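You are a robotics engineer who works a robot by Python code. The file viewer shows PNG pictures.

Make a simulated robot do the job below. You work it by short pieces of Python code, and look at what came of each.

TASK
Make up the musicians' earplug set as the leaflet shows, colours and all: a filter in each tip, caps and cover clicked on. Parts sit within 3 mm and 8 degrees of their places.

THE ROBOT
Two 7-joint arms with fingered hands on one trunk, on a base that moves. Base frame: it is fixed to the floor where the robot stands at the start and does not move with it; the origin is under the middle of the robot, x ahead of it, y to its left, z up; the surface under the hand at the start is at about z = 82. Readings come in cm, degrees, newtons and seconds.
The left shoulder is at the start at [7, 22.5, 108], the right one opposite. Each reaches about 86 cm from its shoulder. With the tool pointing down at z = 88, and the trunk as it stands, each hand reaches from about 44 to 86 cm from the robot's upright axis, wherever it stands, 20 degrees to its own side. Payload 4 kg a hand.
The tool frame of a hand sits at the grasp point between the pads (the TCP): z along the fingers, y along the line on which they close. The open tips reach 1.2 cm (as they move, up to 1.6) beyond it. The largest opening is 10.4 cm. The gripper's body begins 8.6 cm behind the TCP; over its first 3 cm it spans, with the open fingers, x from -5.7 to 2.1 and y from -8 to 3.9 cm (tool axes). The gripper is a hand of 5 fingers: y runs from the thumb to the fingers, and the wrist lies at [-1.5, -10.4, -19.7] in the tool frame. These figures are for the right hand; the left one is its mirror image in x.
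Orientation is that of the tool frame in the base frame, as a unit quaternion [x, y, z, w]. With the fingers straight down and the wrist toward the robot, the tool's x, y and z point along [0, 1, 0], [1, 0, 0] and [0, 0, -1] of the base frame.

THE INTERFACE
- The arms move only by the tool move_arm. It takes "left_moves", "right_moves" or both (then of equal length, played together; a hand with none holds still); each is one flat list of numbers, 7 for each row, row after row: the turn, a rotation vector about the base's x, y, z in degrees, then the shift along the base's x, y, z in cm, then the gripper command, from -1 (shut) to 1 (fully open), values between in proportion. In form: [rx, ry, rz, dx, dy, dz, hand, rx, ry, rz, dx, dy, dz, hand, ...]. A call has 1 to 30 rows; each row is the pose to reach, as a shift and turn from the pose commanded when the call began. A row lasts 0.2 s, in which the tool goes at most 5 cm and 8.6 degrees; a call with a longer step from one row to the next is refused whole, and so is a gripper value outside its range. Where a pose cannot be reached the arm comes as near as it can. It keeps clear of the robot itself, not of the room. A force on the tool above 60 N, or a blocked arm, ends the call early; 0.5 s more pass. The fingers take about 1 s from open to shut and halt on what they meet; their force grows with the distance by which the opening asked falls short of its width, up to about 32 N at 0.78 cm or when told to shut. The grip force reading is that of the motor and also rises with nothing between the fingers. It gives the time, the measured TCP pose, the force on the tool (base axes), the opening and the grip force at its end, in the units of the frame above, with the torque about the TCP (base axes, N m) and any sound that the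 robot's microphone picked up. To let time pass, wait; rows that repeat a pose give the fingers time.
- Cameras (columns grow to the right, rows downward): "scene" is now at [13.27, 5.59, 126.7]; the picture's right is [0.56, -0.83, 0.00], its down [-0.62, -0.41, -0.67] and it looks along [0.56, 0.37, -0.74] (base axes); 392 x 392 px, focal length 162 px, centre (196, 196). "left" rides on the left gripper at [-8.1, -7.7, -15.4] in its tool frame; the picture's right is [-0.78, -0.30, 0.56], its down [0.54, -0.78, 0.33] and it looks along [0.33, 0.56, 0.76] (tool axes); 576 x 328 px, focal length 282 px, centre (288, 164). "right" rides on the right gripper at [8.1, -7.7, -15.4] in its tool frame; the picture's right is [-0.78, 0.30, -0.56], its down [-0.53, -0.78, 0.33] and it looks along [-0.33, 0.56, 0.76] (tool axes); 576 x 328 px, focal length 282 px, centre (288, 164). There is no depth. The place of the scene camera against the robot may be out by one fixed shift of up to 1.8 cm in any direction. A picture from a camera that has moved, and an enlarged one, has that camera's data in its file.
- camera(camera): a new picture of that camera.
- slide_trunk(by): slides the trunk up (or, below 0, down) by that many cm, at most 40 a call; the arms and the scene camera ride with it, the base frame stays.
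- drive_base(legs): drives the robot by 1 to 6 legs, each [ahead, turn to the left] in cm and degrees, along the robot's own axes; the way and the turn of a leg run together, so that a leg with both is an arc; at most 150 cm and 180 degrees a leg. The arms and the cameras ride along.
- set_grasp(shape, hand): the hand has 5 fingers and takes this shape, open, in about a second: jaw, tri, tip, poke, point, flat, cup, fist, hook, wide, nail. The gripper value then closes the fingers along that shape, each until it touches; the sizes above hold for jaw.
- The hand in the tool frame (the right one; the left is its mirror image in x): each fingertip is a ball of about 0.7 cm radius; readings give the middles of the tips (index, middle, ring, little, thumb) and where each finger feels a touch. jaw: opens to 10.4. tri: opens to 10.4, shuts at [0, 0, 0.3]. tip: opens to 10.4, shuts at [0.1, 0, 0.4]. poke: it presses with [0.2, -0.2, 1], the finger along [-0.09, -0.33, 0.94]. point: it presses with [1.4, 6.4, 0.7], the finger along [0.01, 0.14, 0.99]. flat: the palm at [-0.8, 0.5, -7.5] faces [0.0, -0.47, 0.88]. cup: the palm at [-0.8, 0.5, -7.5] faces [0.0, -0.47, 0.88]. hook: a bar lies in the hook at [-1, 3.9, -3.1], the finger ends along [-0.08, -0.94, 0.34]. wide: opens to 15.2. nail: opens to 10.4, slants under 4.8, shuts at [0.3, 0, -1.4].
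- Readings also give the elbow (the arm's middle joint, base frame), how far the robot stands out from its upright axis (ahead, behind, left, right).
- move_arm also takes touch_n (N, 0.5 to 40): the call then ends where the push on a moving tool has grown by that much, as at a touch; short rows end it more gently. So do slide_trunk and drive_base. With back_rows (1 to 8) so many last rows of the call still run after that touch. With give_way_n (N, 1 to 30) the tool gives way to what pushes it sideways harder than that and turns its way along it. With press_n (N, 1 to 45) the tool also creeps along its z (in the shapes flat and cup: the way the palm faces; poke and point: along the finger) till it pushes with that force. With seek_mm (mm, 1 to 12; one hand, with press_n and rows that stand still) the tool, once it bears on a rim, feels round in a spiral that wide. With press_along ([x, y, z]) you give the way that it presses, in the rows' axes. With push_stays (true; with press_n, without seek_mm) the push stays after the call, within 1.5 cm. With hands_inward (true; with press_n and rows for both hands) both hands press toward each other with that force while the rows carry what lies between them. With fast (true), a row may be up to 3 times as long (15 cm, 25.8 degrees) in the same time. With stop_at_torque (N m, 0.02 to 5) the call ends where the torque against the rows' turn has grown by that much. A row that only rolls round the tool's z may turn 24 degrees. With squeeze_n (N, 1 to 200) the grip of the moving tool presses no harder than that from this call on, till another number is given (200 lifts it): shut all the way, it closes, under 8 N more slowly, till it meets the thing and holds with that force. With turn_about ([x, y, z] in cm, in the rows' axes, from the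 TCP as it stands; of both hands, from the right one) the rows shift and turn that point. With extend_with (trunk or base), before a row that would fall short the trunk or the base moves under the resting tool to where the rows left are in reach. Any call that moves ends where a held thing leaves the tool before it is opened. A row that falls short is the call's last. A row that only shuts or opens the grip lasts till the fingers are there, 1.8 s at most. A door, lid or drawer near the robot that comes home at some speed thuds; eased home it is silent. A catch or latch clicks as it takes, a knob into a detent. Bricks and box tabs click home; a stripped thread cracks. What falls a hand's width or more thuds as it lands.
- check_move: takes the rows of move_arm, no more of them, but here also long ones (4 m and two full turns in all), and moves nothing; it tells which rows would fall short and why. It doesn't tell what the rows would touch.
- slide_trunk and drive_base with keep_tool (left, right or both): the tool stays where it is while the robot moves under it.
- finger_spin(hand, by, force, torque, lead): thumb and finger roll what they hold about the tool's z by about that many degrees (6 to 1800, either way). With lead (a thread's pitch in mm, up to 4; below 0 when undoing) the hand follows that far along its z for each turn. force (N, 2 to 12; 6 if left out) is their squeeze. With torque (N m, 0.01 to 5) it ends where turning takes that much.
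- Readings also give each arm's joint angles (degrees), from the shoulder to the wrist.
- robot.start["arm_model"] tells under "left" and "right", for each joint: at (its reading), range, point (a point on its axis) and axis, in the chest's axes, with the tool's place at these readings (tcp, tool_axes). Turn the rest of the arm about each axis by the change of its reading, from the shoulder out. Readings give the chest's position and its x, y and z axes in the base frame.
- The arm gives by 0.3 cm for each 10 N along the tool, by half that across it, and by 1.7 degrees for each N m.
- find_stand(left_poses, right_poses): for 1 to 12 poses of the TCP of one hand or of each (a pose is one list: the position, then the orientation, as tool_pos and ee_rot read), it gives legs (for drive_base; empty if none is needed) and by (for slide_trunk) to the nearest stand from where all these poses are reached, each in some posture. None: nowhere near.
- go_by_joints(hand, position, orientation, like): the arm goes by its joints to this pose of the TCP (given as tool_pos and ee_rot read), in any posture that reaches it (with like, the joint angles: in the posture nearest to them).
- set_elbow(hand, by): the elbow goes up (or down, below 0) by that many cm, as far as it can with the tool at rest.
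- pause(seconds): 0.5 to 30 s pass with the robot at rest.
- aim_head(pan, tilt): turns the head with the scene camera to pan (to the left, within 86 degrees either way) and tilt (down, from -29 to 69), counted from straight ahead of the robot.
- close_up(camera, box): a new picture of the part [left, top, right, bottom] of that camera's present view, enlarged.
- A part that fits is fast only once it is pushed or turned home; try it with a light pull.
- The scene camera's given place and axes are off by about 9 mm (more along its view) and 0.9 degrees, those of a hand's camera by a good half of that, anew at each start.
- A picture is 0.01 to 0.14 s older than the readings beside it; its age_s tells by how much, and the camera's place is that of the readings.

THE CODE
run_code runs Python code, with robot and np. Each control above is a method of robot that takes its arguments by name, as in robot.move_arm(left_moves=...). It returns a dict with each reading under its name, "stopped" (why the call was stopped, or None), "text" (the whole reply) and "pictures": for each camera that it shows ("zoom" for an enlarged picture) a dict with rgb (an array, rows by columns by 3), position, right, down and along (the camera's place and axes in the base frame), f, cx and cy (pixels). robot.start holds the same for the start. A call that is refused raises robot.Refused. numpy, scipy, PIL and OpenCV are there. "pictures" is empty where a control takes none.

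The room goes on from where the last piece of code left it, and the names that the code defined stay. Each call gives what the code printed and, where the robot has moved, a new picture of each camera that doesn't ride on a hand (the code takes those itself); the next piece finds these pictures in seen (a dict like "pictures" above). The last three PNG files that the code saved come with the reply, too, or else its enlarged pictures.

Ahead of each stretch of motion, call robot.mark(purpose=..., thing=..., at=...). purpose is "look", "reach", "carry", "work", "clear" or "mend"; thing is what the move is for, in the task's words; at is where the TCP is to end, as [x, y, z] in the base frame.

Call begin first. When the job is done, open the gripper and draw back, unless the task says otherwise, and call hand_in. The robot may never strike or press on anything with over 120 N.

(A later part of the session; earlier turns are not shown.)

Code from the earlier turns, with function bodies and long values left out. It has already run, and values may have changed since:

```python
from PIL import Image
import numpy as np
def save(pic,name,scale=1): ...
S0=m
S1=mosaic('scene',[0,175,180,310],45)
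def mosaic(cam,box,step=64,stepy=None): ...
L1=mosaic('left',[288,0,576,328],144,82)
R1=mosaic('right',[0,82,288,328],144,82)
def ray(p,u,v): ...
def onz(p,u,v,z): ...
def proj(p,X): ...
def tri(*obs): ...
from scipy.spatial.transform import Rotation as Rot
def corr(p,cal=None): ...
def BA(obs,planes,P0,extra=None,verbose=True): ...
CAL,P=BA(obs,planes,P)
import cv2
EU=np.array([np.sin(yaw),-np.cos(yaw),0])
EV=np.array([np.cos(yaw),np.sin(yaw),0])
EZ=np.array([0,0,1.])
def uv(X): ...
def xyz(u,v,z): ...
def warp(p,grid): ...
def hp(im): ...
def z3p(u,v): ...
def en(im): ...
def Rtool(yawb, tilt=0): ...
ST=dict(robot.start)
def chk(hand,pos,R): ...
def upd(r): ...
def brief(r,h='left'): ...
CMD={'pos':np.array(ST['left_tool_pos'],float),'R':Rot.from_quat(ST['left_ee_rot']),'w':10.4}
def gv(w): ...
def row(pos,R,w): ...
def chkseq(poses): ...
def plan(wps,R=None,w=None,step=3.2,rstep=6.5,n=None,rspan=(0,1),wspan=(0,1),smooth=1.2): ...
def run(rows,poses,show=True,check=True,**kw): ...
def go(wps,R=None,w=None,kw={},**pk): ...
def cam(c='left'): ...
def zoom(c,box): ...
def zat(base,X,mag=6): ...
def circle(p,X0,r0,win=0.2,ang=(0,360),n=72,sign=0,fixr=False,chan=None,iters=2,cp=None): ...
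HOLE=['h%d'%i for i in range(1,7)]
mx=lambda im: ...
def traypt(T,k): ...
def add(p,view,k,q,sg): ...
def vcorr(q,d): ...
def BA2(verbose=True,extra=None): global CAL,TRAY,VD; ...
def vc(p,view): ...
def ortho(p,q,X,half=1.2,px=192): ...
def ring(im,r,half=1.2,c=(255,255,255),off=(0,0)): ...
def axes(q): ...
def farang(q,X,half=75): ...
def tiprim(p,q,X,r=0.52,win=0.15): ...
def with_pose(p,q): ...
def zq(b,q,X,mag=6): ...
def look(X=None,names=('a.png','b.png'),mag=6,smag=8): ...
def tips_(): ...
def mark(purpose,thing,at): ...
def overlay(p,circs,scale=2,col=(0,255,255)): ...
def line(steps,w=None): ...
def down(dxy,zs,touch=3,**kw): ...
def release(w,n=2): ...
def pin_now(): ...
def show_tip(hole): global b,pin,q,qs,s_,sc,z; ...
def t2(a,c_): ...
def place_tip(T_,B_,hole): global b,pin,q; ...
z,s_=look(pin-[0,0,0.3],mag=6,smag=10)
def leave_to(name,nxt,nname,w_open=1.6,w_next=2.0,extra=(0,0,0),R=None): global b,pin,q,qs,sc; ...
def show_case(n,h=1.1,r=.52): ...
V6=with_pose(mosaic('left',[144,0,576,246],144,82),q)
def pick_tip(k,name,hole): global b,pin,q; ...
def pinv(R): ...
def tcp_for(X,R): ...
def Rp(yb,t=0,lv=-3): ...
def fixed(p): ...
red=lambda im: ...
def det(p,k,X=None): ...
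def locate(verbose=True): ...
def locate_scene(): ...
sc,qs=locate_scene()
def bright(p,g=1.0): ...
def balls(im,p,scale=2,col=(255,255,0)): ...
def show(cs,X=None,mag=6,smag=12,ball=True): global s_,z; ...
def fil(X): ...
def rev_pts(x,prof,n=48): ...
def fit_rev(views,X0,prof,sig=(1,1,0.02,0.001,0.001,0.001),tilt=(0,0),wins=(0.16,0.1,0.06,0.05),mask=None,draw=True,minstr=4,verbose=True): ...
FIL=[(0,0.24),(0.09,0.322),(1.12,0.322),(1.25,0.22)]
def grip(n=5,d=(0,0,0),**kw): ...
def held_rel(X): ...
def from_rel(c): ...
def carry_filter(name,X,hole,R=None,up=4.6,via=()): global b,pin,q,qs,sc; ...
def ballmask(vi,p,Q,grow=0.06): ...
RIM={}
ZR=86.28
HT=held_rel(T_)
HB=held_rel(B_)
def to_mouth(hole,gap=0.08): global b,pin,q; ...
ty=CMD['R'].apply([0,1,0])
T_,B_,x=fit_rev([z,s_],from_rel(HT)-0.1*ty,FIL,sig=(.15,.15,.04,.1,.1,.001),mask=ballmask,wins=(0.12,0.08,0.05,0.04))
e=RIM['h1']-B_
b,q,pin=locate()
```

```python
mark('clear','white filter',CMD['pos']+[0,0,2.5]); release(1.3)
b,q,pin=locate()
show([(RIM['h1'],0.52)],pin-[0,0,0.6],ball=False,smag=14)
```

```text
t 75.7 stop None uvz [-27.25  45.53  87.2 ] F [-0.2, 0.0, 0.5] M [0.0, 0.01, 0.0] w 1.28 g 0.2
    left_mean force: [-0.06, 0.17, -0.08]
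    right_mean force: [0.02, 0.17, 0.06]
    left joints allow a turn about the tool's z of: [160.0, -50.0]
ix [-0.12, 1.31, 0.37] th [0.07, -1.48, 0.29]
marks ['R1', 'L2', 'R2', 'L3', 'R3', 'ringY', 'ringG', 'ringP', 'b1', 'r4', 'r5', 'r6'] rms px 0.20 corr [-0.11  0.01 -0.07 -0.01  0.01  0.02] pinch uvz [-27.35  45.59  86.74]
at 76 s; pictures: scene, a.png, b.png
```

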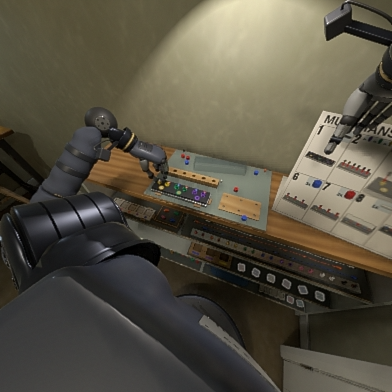

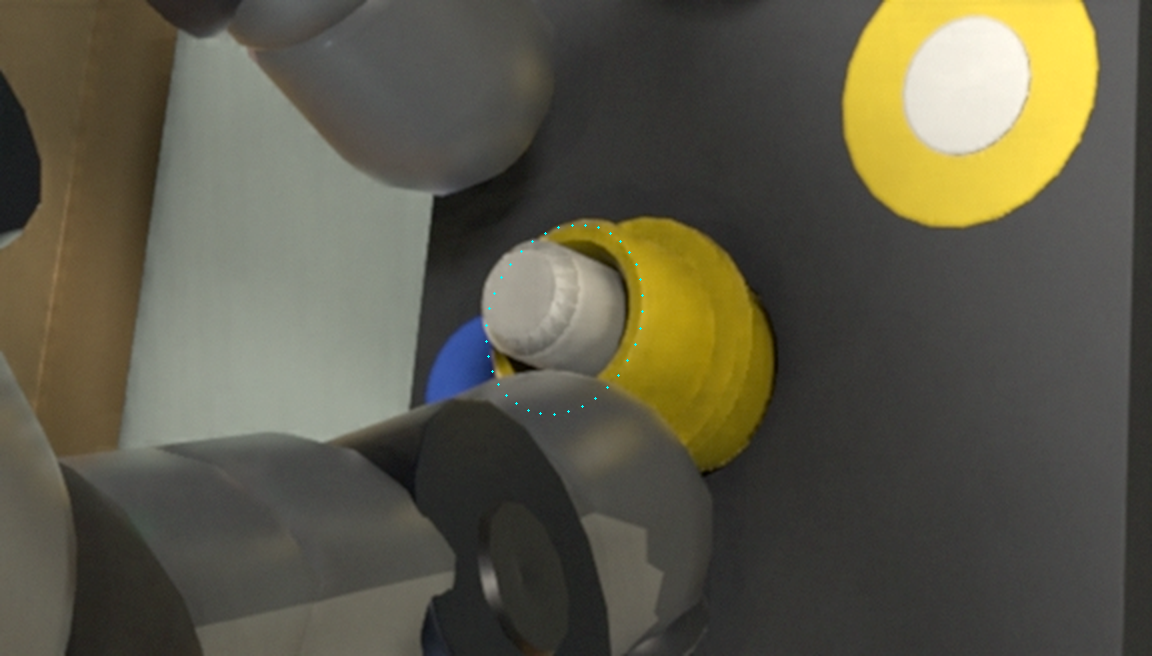

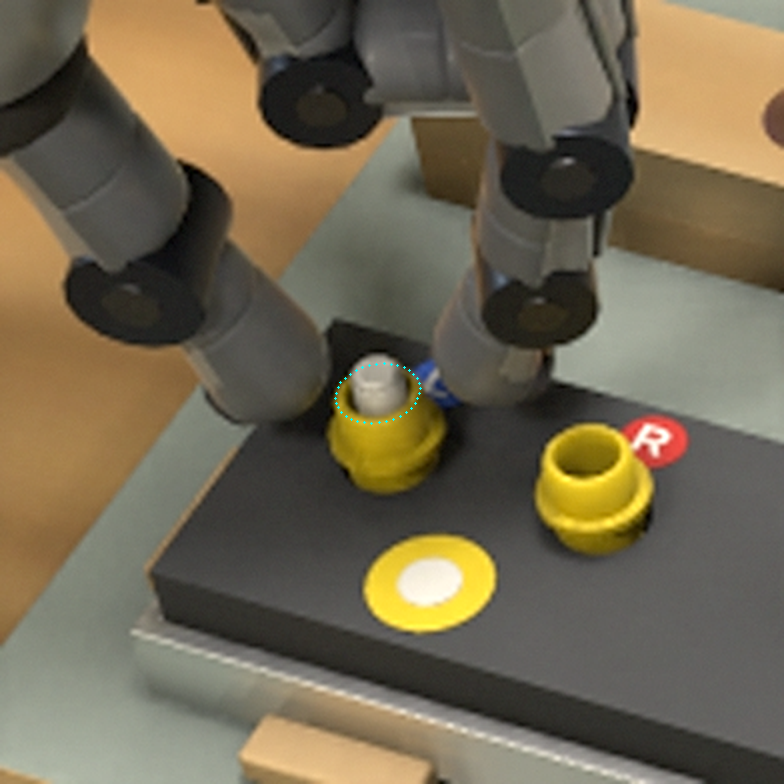

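```python
T_,B_,x=fit_rev([z,s_],RIM['h1']+[0,0,0.45],[(0,0.24),(0.09,0.322),(0.4,0.322)],sig=(.2,.2,.2,.001,.001,.001),draw=False)
ZM=82.94
q0_,q1_,qL=vc(S0,'S0'),vc(S1,'S1'),vc(L1,'L1')
for nm,ob in {'botFL':[(q0_,436,272),(q1_,543,455),(qL,484,595)],'botFR':[(q0_,851,274),(q1_,1078,204),(qL,761,92)],'topBL':[(q0_,437,156),(q1_,467,318),(qL,328,516)],'topBR':[(q0_,848,158),(q1_,1013,92)],'topFR':[(q0_,858,224),(qL,757,22)],'botBL':[(q1_,487,407),(qL,357,553)]}.items():
    X,e=tri(*ob); print(nm,uv(X),e)
S0c,S1c,L1c=with_pose(S0,q0_),with_pose(S1,q1_),with_pose(L1,qL)
R1c=with_pose(R1,vc(R1,'R1'))
for k,vs in (('fW1',[S0c,S1c,L1c]),('fK1',[L1c]),('fO1',[L1c]),('fKfar',[S0c,S1c,L1c]),('fOfar',[S0c,S1c,V6])):
    print(k,uv(P[k]),end=' -> '); fit_rev(vs,[*P[k][:2],84.2],FIL,sig=(.3,.3,.01,.001,.001,.001),draw=False)
def topview(p,z0,u0,u1,v0,v1,res=0.02):
    us,vs=np.meshgrid(np.arange(u0,u1,res),np.arange(v1,v0,-res)); G=us[...,None]*EU+vs[...,None]*EV+z0*EZ
    U=(proj(p,G)-0.5).astype(np.float32); return cv2.remap(p['rgb'],U[...,0],U[...,1],cv2.INTER_CUBIC)
Image.fromarray(topview(L1c,ZM,-32,4,51,70,0.025)).save('a.png')
Image.fromarray(topview(S0c,ZM,-32,4,51,70,0.025)).save('b.png')
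```

```text
top [-27.38  45.41  86.7 ] bottom [-27.38  45.41  86.3 ] tilt deg [ 0. -0.] dr 0.000 inliers 124 of 138
botFL [-19.47  58.14  82.98] [0.01, 0.03, 0.02]
botFR [ 0.39 62.23 83.11] [0.06, 0.09, 0.11]
topBL [-20.56  62.99  86.21] [0.05, 0.05, 0.01]
topBR [-0.61 67.06 86.28] [0.05, 0.05]
topFR [ 0.33 62.2  86.28] [0.03, 0.03]
botBL [-21.05  61.96  83.48] [0.73, 0.73]
fW1 [-7.41 55.49 84.18] -> top [-7.43 55.5  84.2 ] bottom [-7.43 55.5  82.95] tilt deg [-0. -0.] dr -0.000 inliers 208 of 208
fK1 [-11.9   55.5   84.18] -> top [-11.93  55.47  84.2 ] bottom [-11.93  55.47  82.95] tilt deg [-0. -0.] dr -0.000 inliers 51 of 70
fO1 [-19.77  55.38  84.18] -> top [-19.82  55.36  84.2 ] bottom [-19.82  55.36  82.95] tilt deg [ 0. -0.] dr -0.000 inliers 55 of 55
fKfar [-27.84  67.92  84.17] -> top [-27.88  68.02  84.2 ] bottom [-27.88  68.02  82.95] tilt deg [ 0. -0.] dr -0.000 inliers 205 of 210
fOfar [ 7.34 67.19 84.17] -> top [ 7.36 67.28 84.2 ] bottom [ 7.36 67.28 82.95] tilt deg [ 0. -0.] dr -0.000 inliers 209 of 209
at 76 s; pictures: a.png, b.png
```

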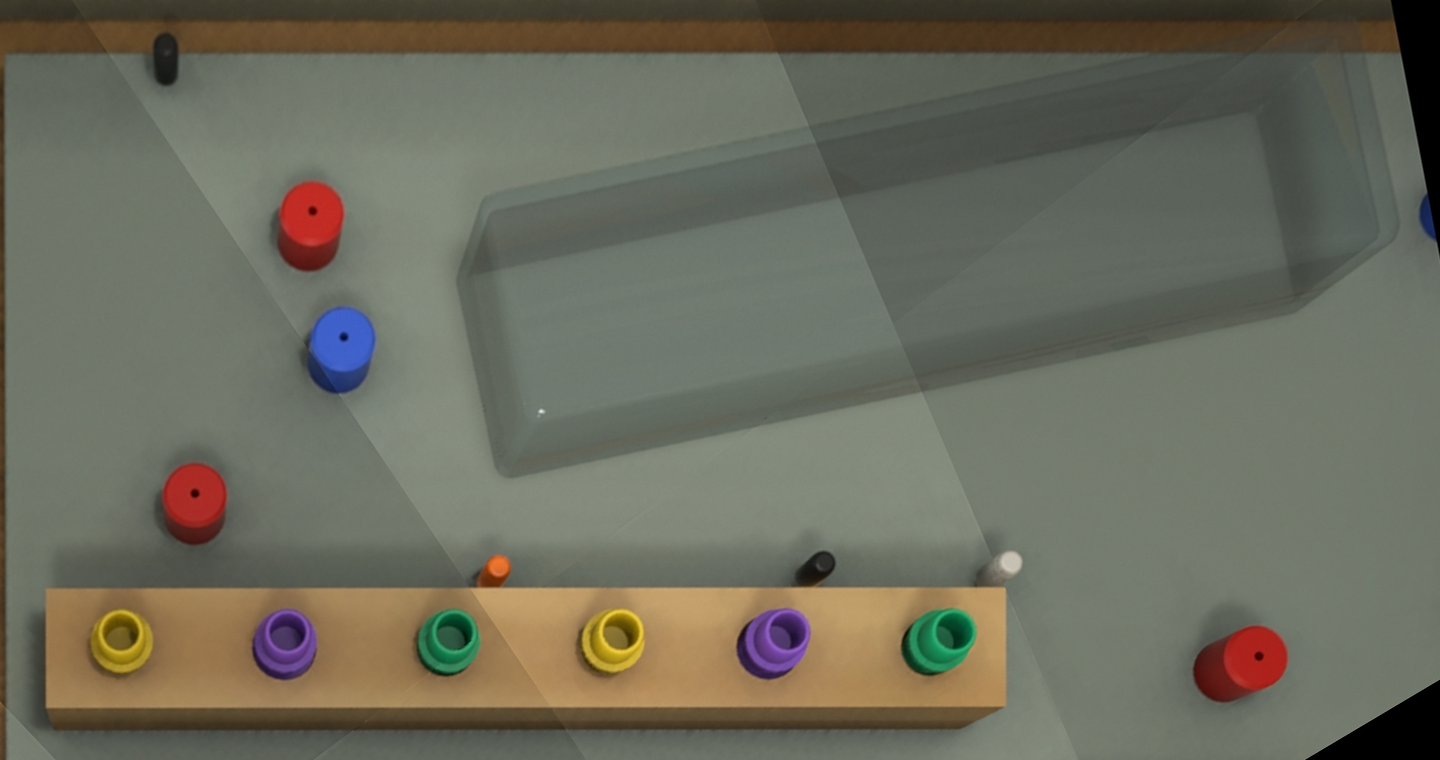

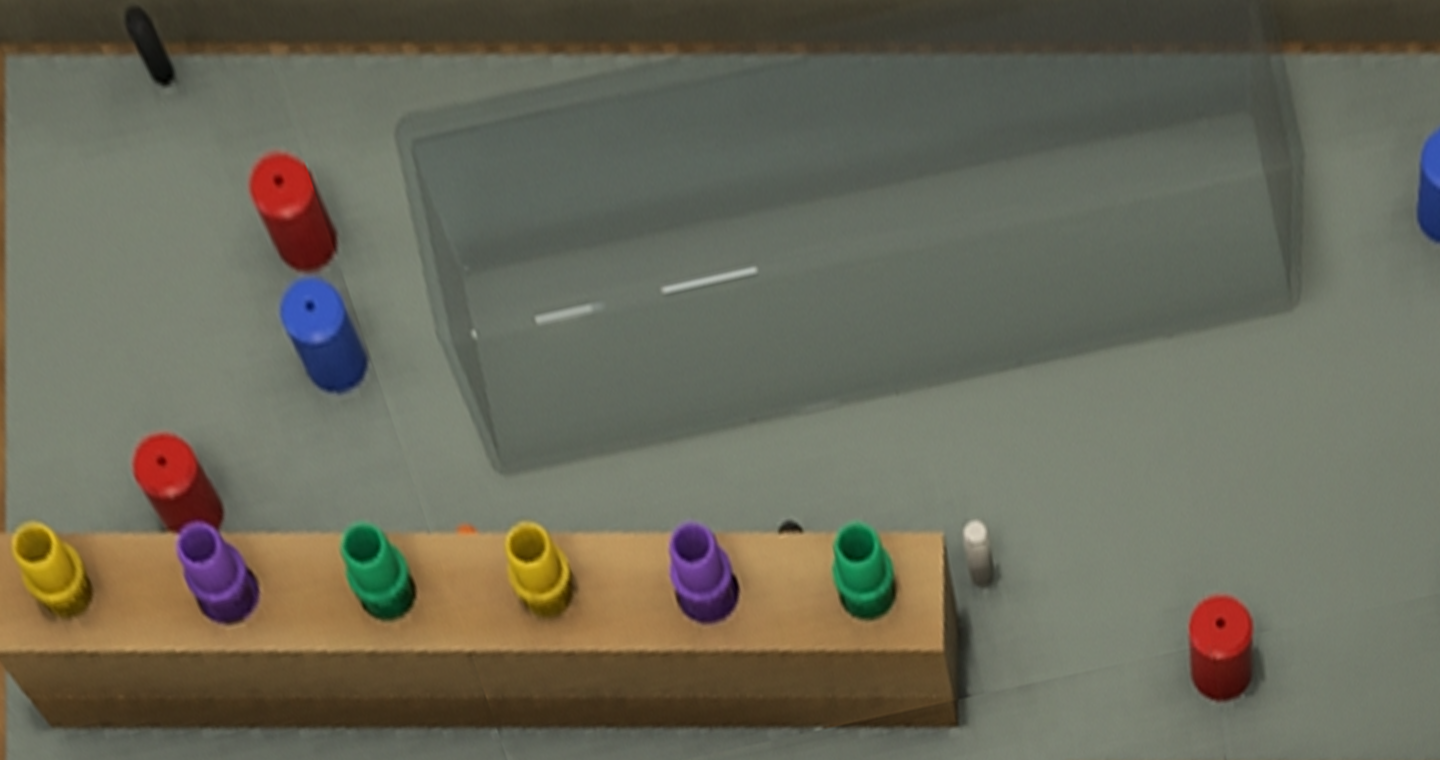

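```python
zh=with_pose(zoom('left',[150,100,330,290]),q); save(bright(zh),'a.png',2)
sh=zq(sc,qs,pin+[0,0,4.5],6); save(bright(sh),'b.png',3)
rr=cam('right'); print(proj(corr(rr),pin))
```

```text
[-1085.5    410.12]
at 76 s; pictures: a.png, b.png
```

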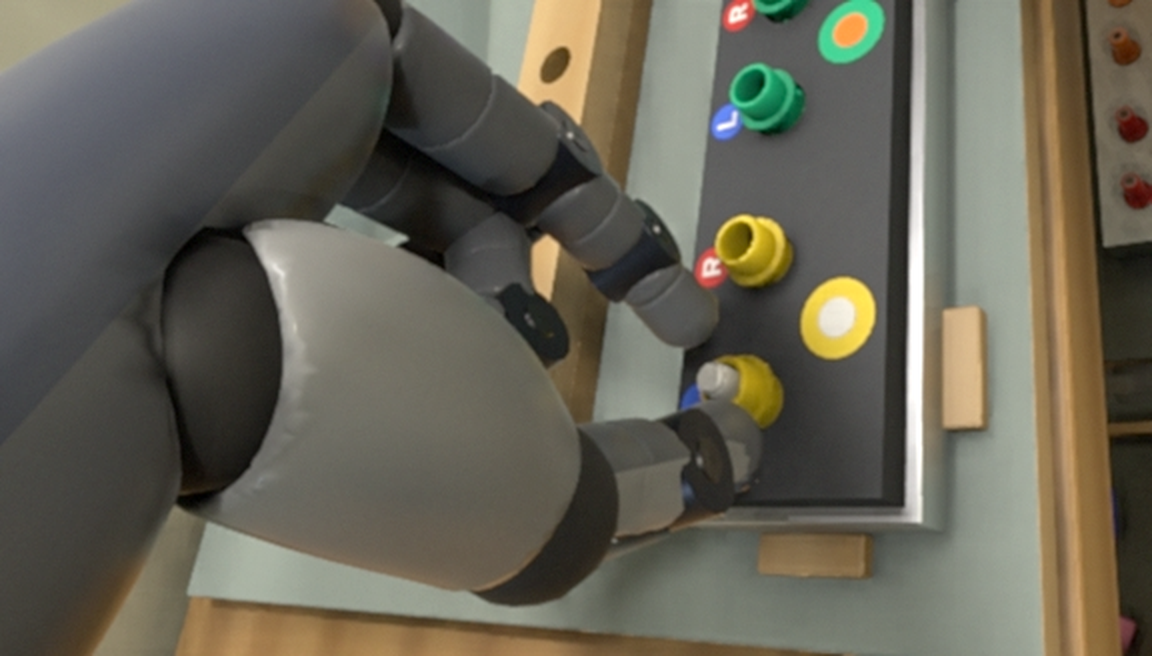

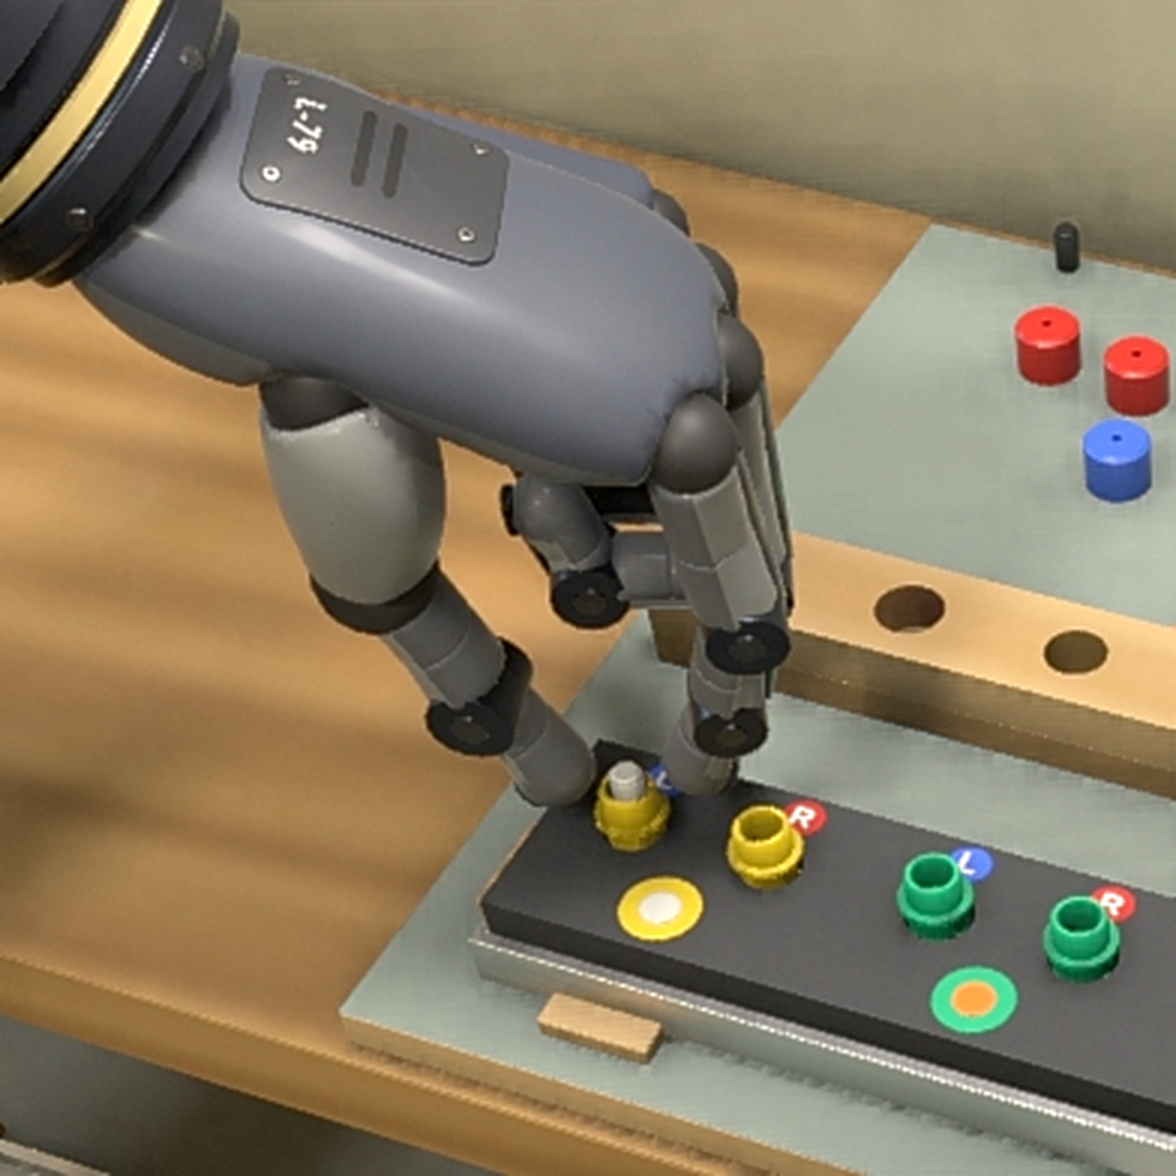

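```python
import os,glob
fs=sorted(glob.glob('*.png'),key=os.path.getmtime); print(len(fs),[f for f in fs if 'scene' in f])
Sn=with_pose(mosaic('scene',[140,140,284,236],48),qs); Sn['cam']='scene'; save(Sn,'a.png')
Image.fromarray(np.vstack([topview(Sn,84.3,-33,11,40,70,0.04),topview(S0c,84.3,-33,11,40,70,0.04)])).save('b.png')
```

```text
3 []
at 76 s; pictures: a.png, b.png
```

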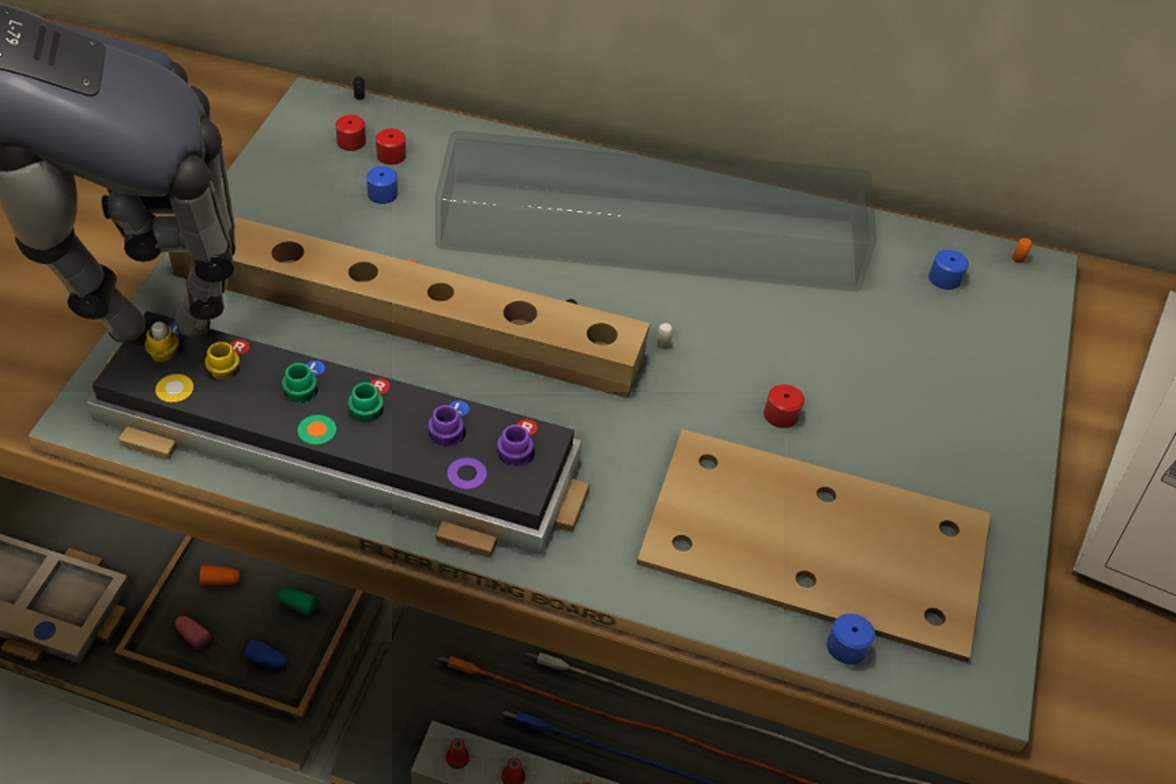

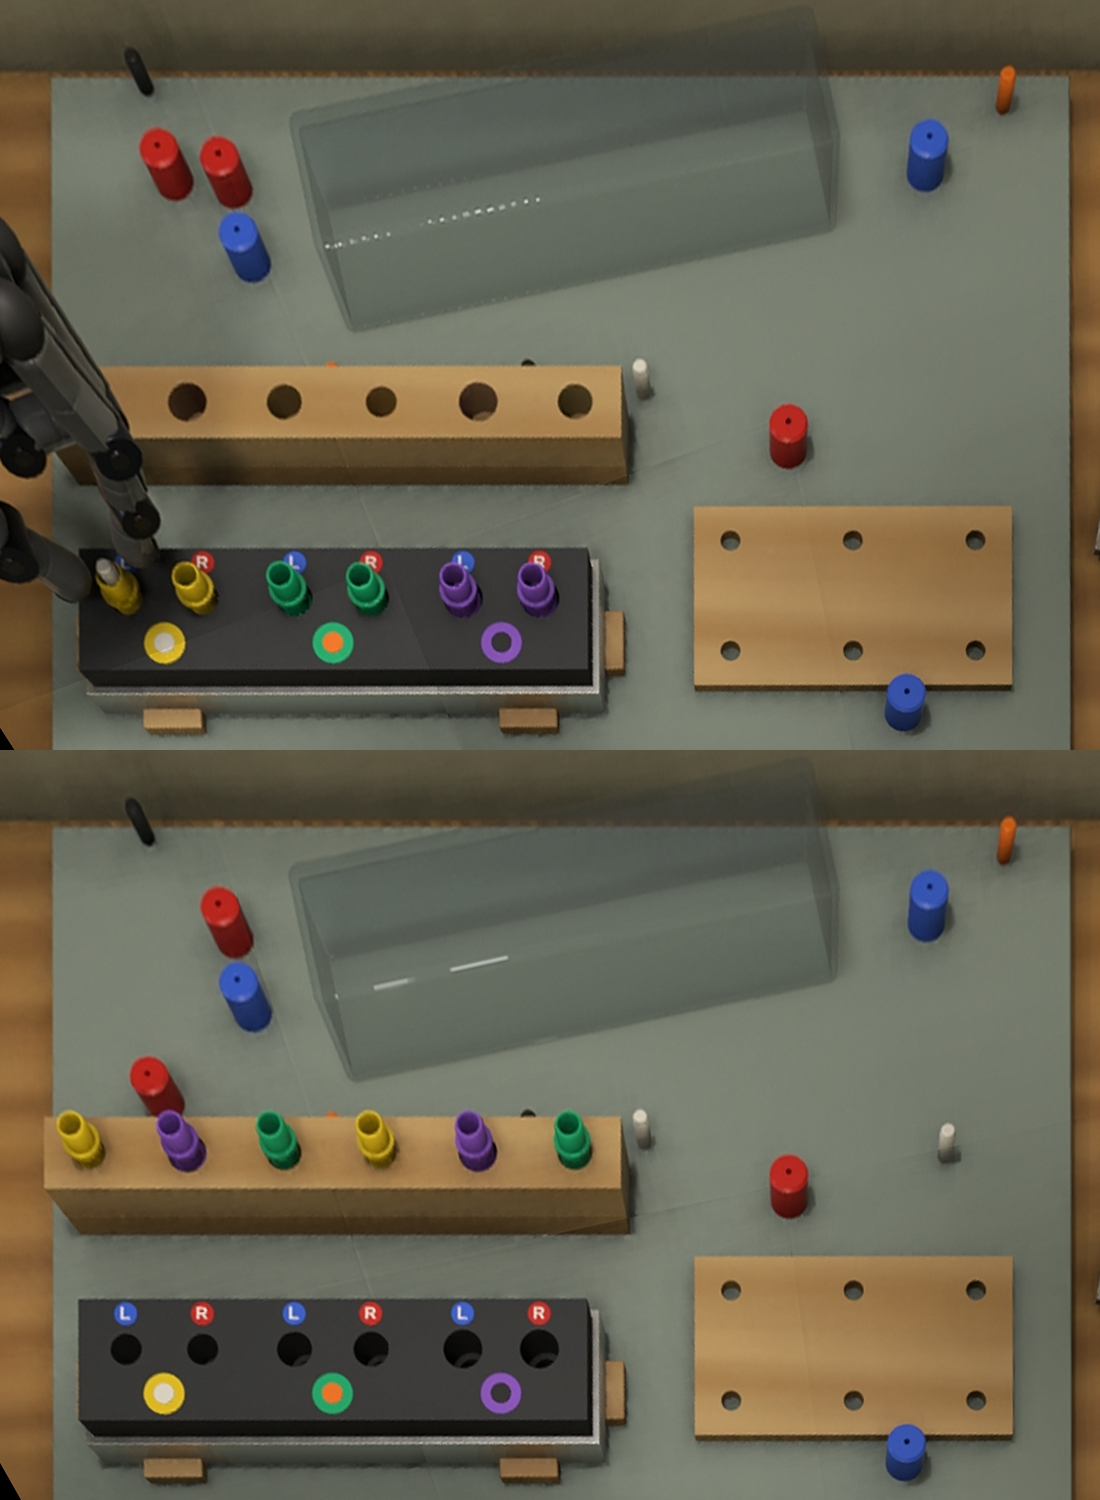

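```python
P['capRnear']=onz(Sn,349.5,124,84.3); print(uv(P['capRnear']))
Rm=Rot.from_quat(ST['left_ee_rot'])
for nm,a,c_ in (('thumbIP',(706,461),(466,729)),('ixDIP',(657,229),(731,733)),('ixPIP',(574,137),(746,649)),('midDIP',(534,322),(590,599)),('thumbMCP',(530,510),(376,572)),('thumbCMC',(255,365),(315,385))):
    X,e=tri((zh,a[0]/2,a[1]/2),(sh,c_[0]/3,c_[1]/3)); print(nm,Rm.inv().apply(X-pin),e)
print(ST['left_fingertips'], Rm.inv().apply(q['position']-pin))
```

```text
[-26.7   64.08  84.3 ]
thumbIP [-0.89 -2.51 -2.15] [0.01, 0.01]
ixDIP [-0.88  2.28 -1.43] [0.0, 0.0]
ixPIP [-1.24  3.02 -3.8 ] [0.0, 0.0]
midDIP [ 0.27  0.14 -3.99] [0.0, 0.0]
thumbMCP [-0.18 -3.33 -5.41] [0.03, 0.03]
thumbCMC [-1.02 -2.9  -9.85] [0.25, 0.25]
[[-0.12, 1.31, 0.37], [0.91, -0.33, -5.2], [2.51, -0.61, -5.93], [3.62, -0.81, -6.3], [0.07, -1.48, 0.29]] [ -8.11  -7.99 -14.32]
at 76 s; pictures: none, as the robot has not moved
```

```python
def tcp_for(X,R):
    off=CMD['pos']+pinv(CMD['R'])-pin
    return np.array(X)+off-pinv(R)
def reach(name,X,R,w,hover=2.3,up=2.6,top=None,via=(),rspan=(0.15,0.9)):
    global b,q,pin,sc,qs
    t=tcp_for(X,R); mark('reach',name,t); c=CMD['pos'].copy()
    h=max(c[2]+up,t[2]+hover+1.5) if top is None else top
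    go([c+[0,0,up]]+list(via)+[np.array([t[0],t[1],h]),t+[0,0,hover]],w=w,R=R,step=3,smooth=0.9,wspan=(0.3,0.7),rspan=rspan)
    tips_(); b,q,pin=locate(); sc,qs=locate_scene()
ZP=83.95
reach('second white filter',[*P['fW1'][:2],ZP],Rp(-100),1.3)
z=zq(b,q,P['fW1']); s_=zq(sc,qs,P['fW1'],12)
T_,B_,x=fit_rev([z,s_],[*P['fW1'][:2],84.2],FIL,sig=(.3,.3,.02,.001,.001,.001))
```

```text
t 79.0 stop None uvz [-7.34 55.45 86.69] F [0.1, 0.1, -0.6] M [-0.03, 0.01, 0.0] w 1.27 g 0.1
    left joints allow a turn about the tool's z of: [120.0, -50.0]
ix [-0.07, 1.43, 0.4] th [0.07, -1.48, 0.29]
marks ['L3', 'R3', 'ringP', 'b1', 'b2', 'b3', 'b4', 'r5', 'b5', 'r6', 'b6'] rms px 0.37 corr [-0.    0.08 -0.07  0.08  0.02 -0.  ] pinch uvz [-7.39 55.56 86.24]
scene marks 15 [-0.01 -0.01  0.01 -0.01 -0.02  0.01]
top [-7.42 55.48 84.22] bottom [-7.42 55.48 82.97] tilt deg [0. 0.] dr 0.000 inliers 124 of 134
at 79 s; pictures: scene, a.png, b.png
```

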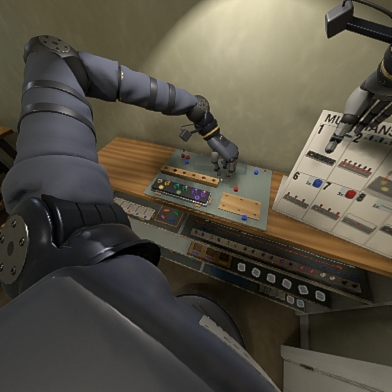

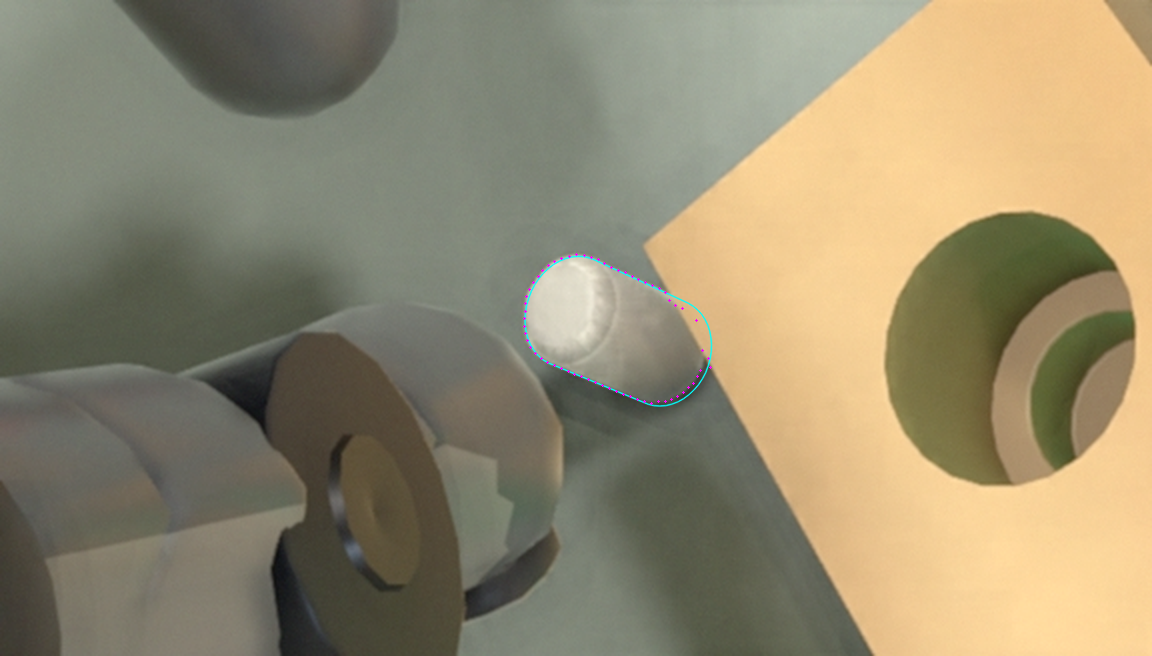

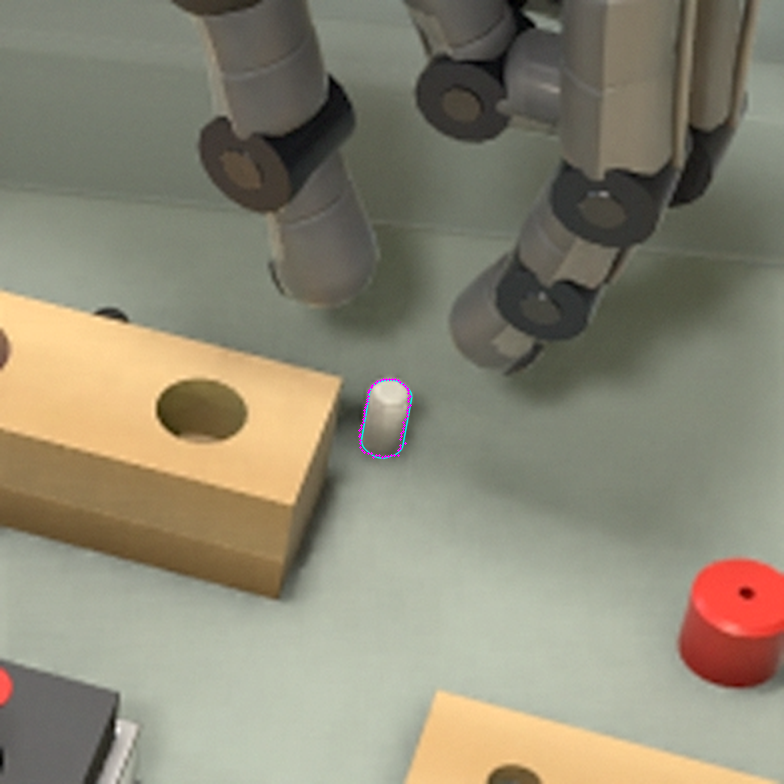

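```python
def onto(X,zp,touch=None,dx=0.05):
    global b,q,pin
    tgt=np.array([*X[:2],zp])+CMD['R'].apply([dx,0.0,0])*[1,1,0]
    d=tgt-pin; m0=np.array(ST['left_tool_pos'])
    run(*line([d*[.8,.8,.2],d*[1,1,.55],d*[1,1,.85],d]),**({'touch_n':touch} if touch else {}))
    b,q,pin=locate(); e=tgt-pin; print('left to go, tool axes',CMD['R'].inv().apply(e)); return e
P['fW1']=np.array([*T_[:2],84.2])
e=onto(P['fW1'],ZP); show(fil(P['fW1']),pin)
```

```text
t 80.2 stop None uvz [-7.38 55.43 84.42] F [-0.5, -0.1, 0.3] M [0.04, 0.04, 0.02] w 1.27 g 0.0
    left joints allow a turn about the tool's z of: [90.0, -60.0]
marks ['L3', 'R3', 'ringP', 'b1', 'b2', 'b3', 'b4', 'r5', 'b5', 'r6', 'b6'] rms px 0.42 corr [-0.03  0.08 -0.    0.01  0.01 -0.05] pinch uvz [-7.44 55.54 83.97]
left to go, tool axes [-0.    0.03  0.02]
at 80 s; pictures: scene, a.png, b.png
```

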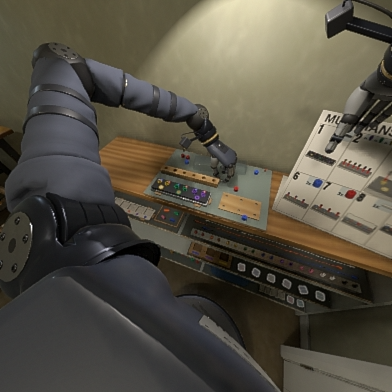

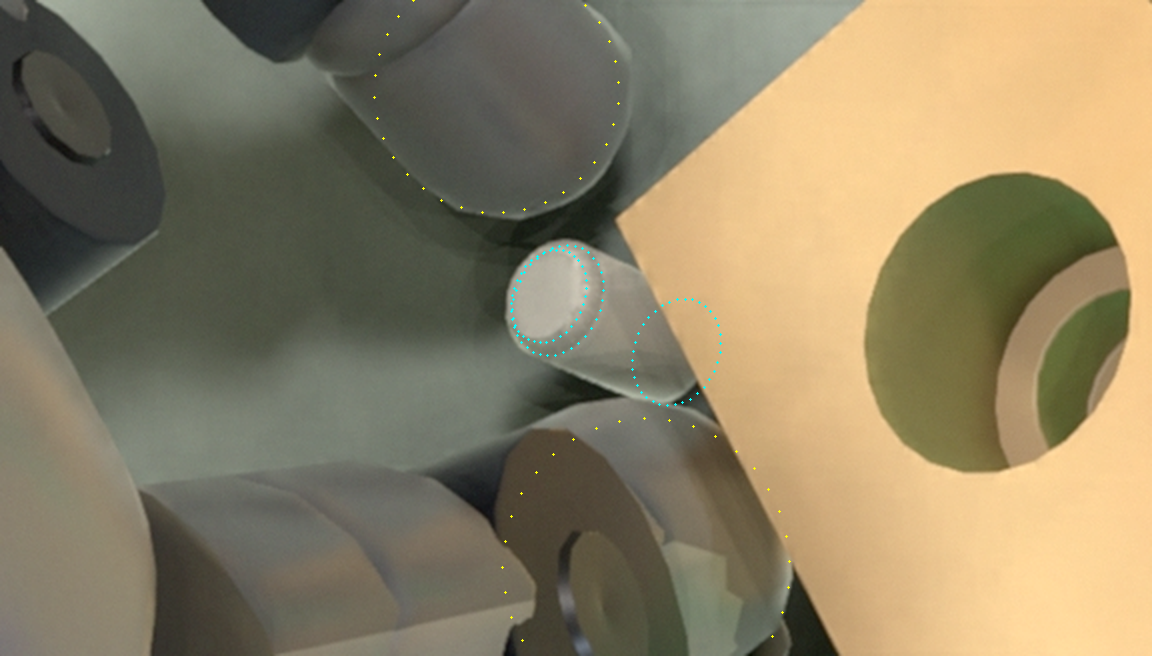

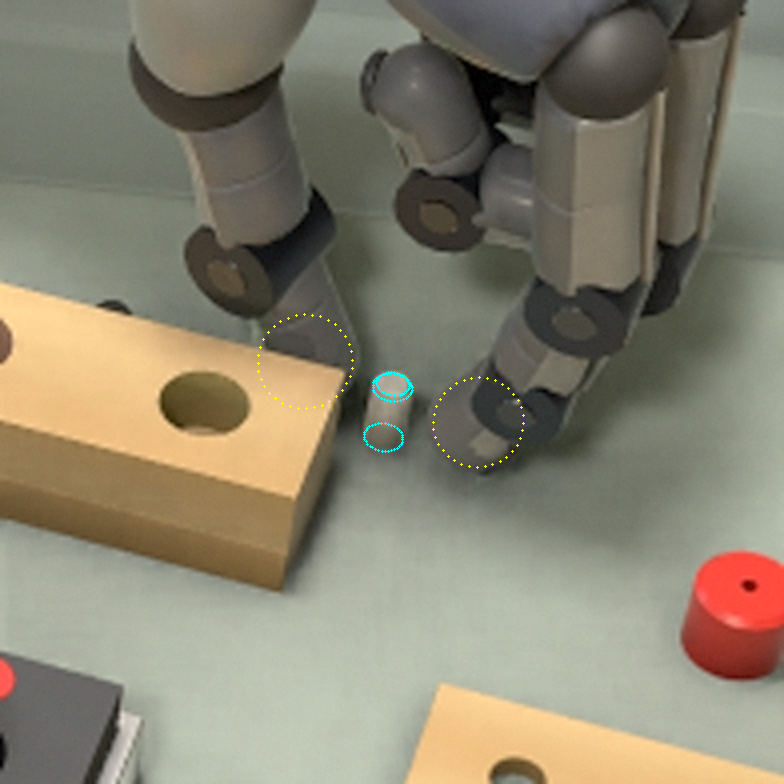

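```python
def touching():
    l=[x for x in robot_last['text'].split('\n') if x.startswith('left_touch')]
    return bool(l) and l[0].count('[')>=3
def take_filter(X,n=4):
    global b,q,pin,HT,robot_last
    robot_last=grip(n); assert touching()
    b,q,pin=locate(False); HT=held_rel(X)
def measure_filter(hole):
    global z,s_,HT,HB,T_,B_
    z=zq(b,q,pin-[0,0,0.7],6); s_=zq(sc,qs,pin-[0,0,0.7],14)
    f=ST['left_fingertips']; ymid=(f[0][1]+f[4][1])/2; best=None
    for dy in (-0.12,0,0.12):
        T1,B1,x=fit_rev([z,s_],from_rel(HT)+dy*CMD['R'].apply([0,1,0]),FIL,sig=(.15,.15,.05,.1,.1,.001),mask=ballmask,wins=(0.12,0.08,0.05,0.04),draw=False)
    T_,B_,x=fit_rev([z,s_],from_rel(HT),FIL,sig=(.15,.15,.05,.1,.1,.001),mask=ballmask,wins=(0.16,0.12,0.08,0.05,0.04))
    HT=held_rel(T_); HB=held_rel(B_); print('to bore',uv(RIM[hole]-B_))
def carry_filter(name,X,hole,R=None,up=4.6,via=(),gap=0.3,rspan=(0.25,0.85)):
    global b,q,pin,sc,qs
    R=CMD['R'] if R is None else R
    tcp=pin-pinv(CMD['R']); rel=CMD['R'].inv().apply(np.array(X)-tcp); off=CMD['pos']-tcp
    t=RIM[hole]+[0,0,gap+1.25]-R.apply(rel)+off
    mark('carry',name,t); c=CMD['pos'].copy(); h=t[2]+1.0
    go([np.array([c[0],c[1],max(h,c[2]+up)])]+list(via)+[np.array([t[0],t[1],h+0.5]),t],R=R,step=3,smooth=1.0,rspan=rspan); tips_()
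    b,q,pin=locate(); sc,qs=locate_scene()
take_filter(P['fW1'])
carry_filter('second white filter',P['fW1'],'h2',Rp(-68))
measure_filter('h2')
```

```text
t 81.3 stop None uvz [-7.39 55.45 84.43] F [0.9, 1.0, -0.4] M [0.03, -0.03, -0.04] w 0.55 g 3.8
    left_mean force: [0.03, -0.02, 0.08]
    left_touch: [[-0.01, 0.35, 0.37], -, -, -, [0.0, -0.26, 0.24]]
    right_mean force: [0.25, 0.21, 0.02]
    left joints allow a turn about the tool's z of: [90.0, -60.0]
ix [-0.27, 0.73, 0.4] th [0.02, -0.91, 0.27]
t 84.5 stop None uvz [-24.39  45.3   87.9 ] F [0.2, 0.1, -0.8] M [-0.03, -0.02, 0.01] w 0.4 g 4.0
    left_touch: [[-0.17, 0.25, 0.35], -, -, -, [-0.08, -0.29, 0.29]]
    left joints allow a turn about the tool's z of: [170.0, -50.0]
ix [-0.18, 0.83, 0.44] th [0.05, -0.86, 0.25]
marks ['L1', 'L2', 'R2', 'L3', 'R3', 'ringY', 'ringG', 'ringP', 'r1', 'b1', 'b2', 'b4', 'r5', 'r6'] rms px 0.21 corr [-0.12  0.16 -0.05  0.06  0.05 -0.04] pinch uvz [-24.54  45.33  87.55]
scene marks 13 [-0.01 -0.01  0.01 -0.02 -0.03  0.01]
top [-24.48  45.32  87.81] bottom [-24.43  45.32  86.57] tilt deg [-2.54 -0.03] dr 0.000 inliers 54 of 63
top [-24.48  45.33  87.83] bottom [-24.44  45.3   86.58] tilt deg [-1.51  1.39] dr 0.000 inliers 59 of 67
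top [-24.47  45.34  87.83] bottom [-24.45  45.29  86.58] tilt deg [-1.01  1.86] dr 0.000 inliers 58 of 66
top [-24.48  45.32  87.83] bottom [-24.44  45.3   86.58] tilt deg [-1.67  1.09] dr 0.000 inliers 59 of 67
to bore [-0.04  0.08 -0.3 ]
at 84 s; pictures: scene, a.png, b.png
```

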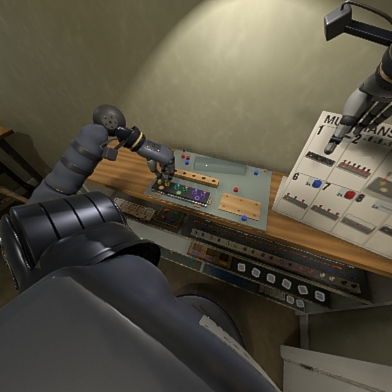

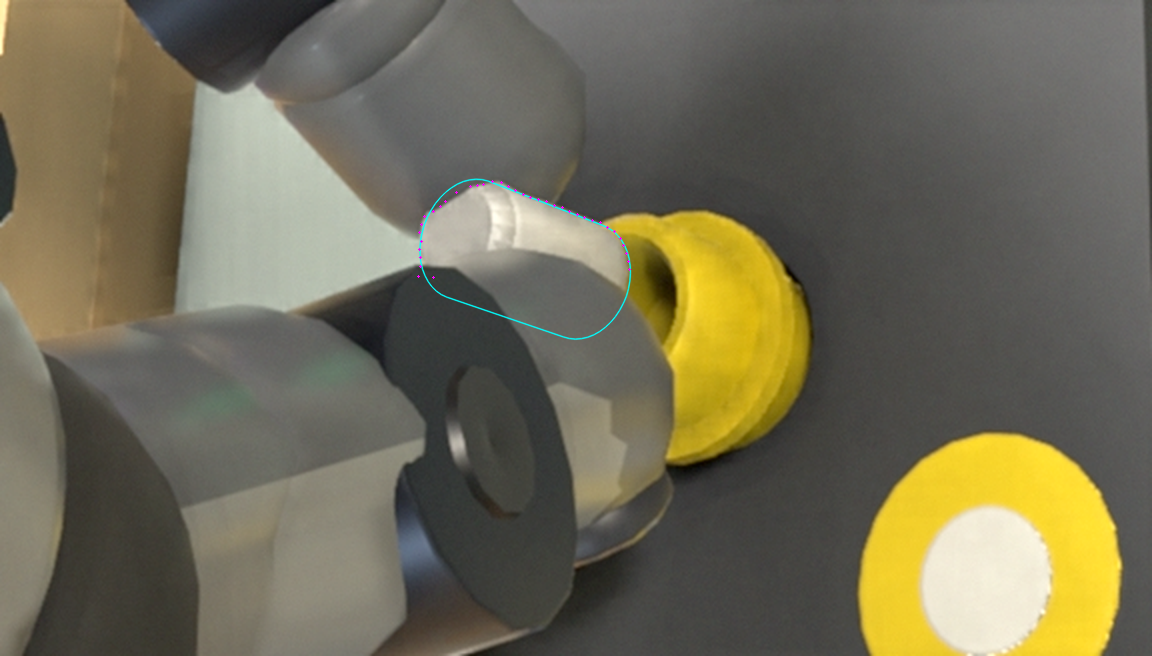

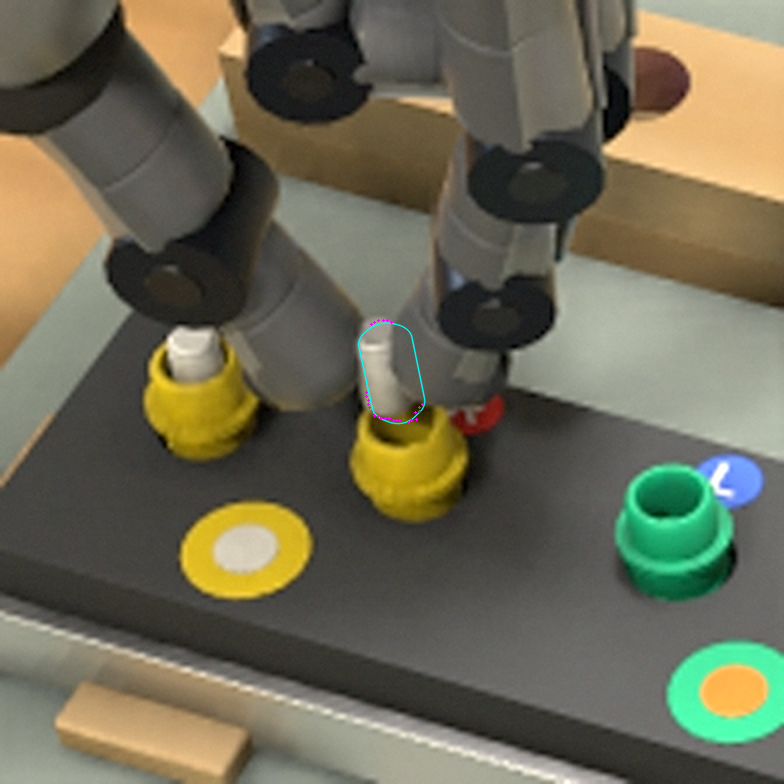

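```python
def insert_filter(hole,adj=(0,0)):
    global b,q,pin
    e=RIM[hole]-B_+xyz(adj[0],adj[1],0); dz=pin[2]-86.8
    r=down(e,[dz*f for f in (0.15,0.35,0.6,0.82,1)],touch=2.5)
    b,q,pin=locate()
    show([(RIM[hole],0.52)],pin-[0,0,0.6],ball=False,smag=14)
insert_filter('h2',(0.02,0))
```

```text
t 85.9 stop None uvz [-24.48  45.43  87.24] F [0.5, 0.3, -0.2] M [-0.02, 0.01, 0.01] w 0.25 g 4.1
    left_touch: [[-0.18, 0.31, 0.43], -, -, -, [-0.15, -0.26, 0.25]]
    left joints allow a turn about the tool's z of: [70.0, -50.0]
moved uvz [-0.09  0.13 -0.66]
ix [-0.18, 0.83, 0.44] th [-0.08, -0.87, 0.27]
marks ['L1', 'L2', 'R2', 'L3', 'R3', 'ringY', 'ringG', 'ringP', 'r1', 'b1', 'b2', 'b4', 'r5', 'r6'] rms px 0.23 corr [-0.05  0.06 -0.06  0.01 -0.01  0.01] pinch uvz [-24.57  45.49  86.86]
at 86 s; pictures: scene, a.png, b.png
```

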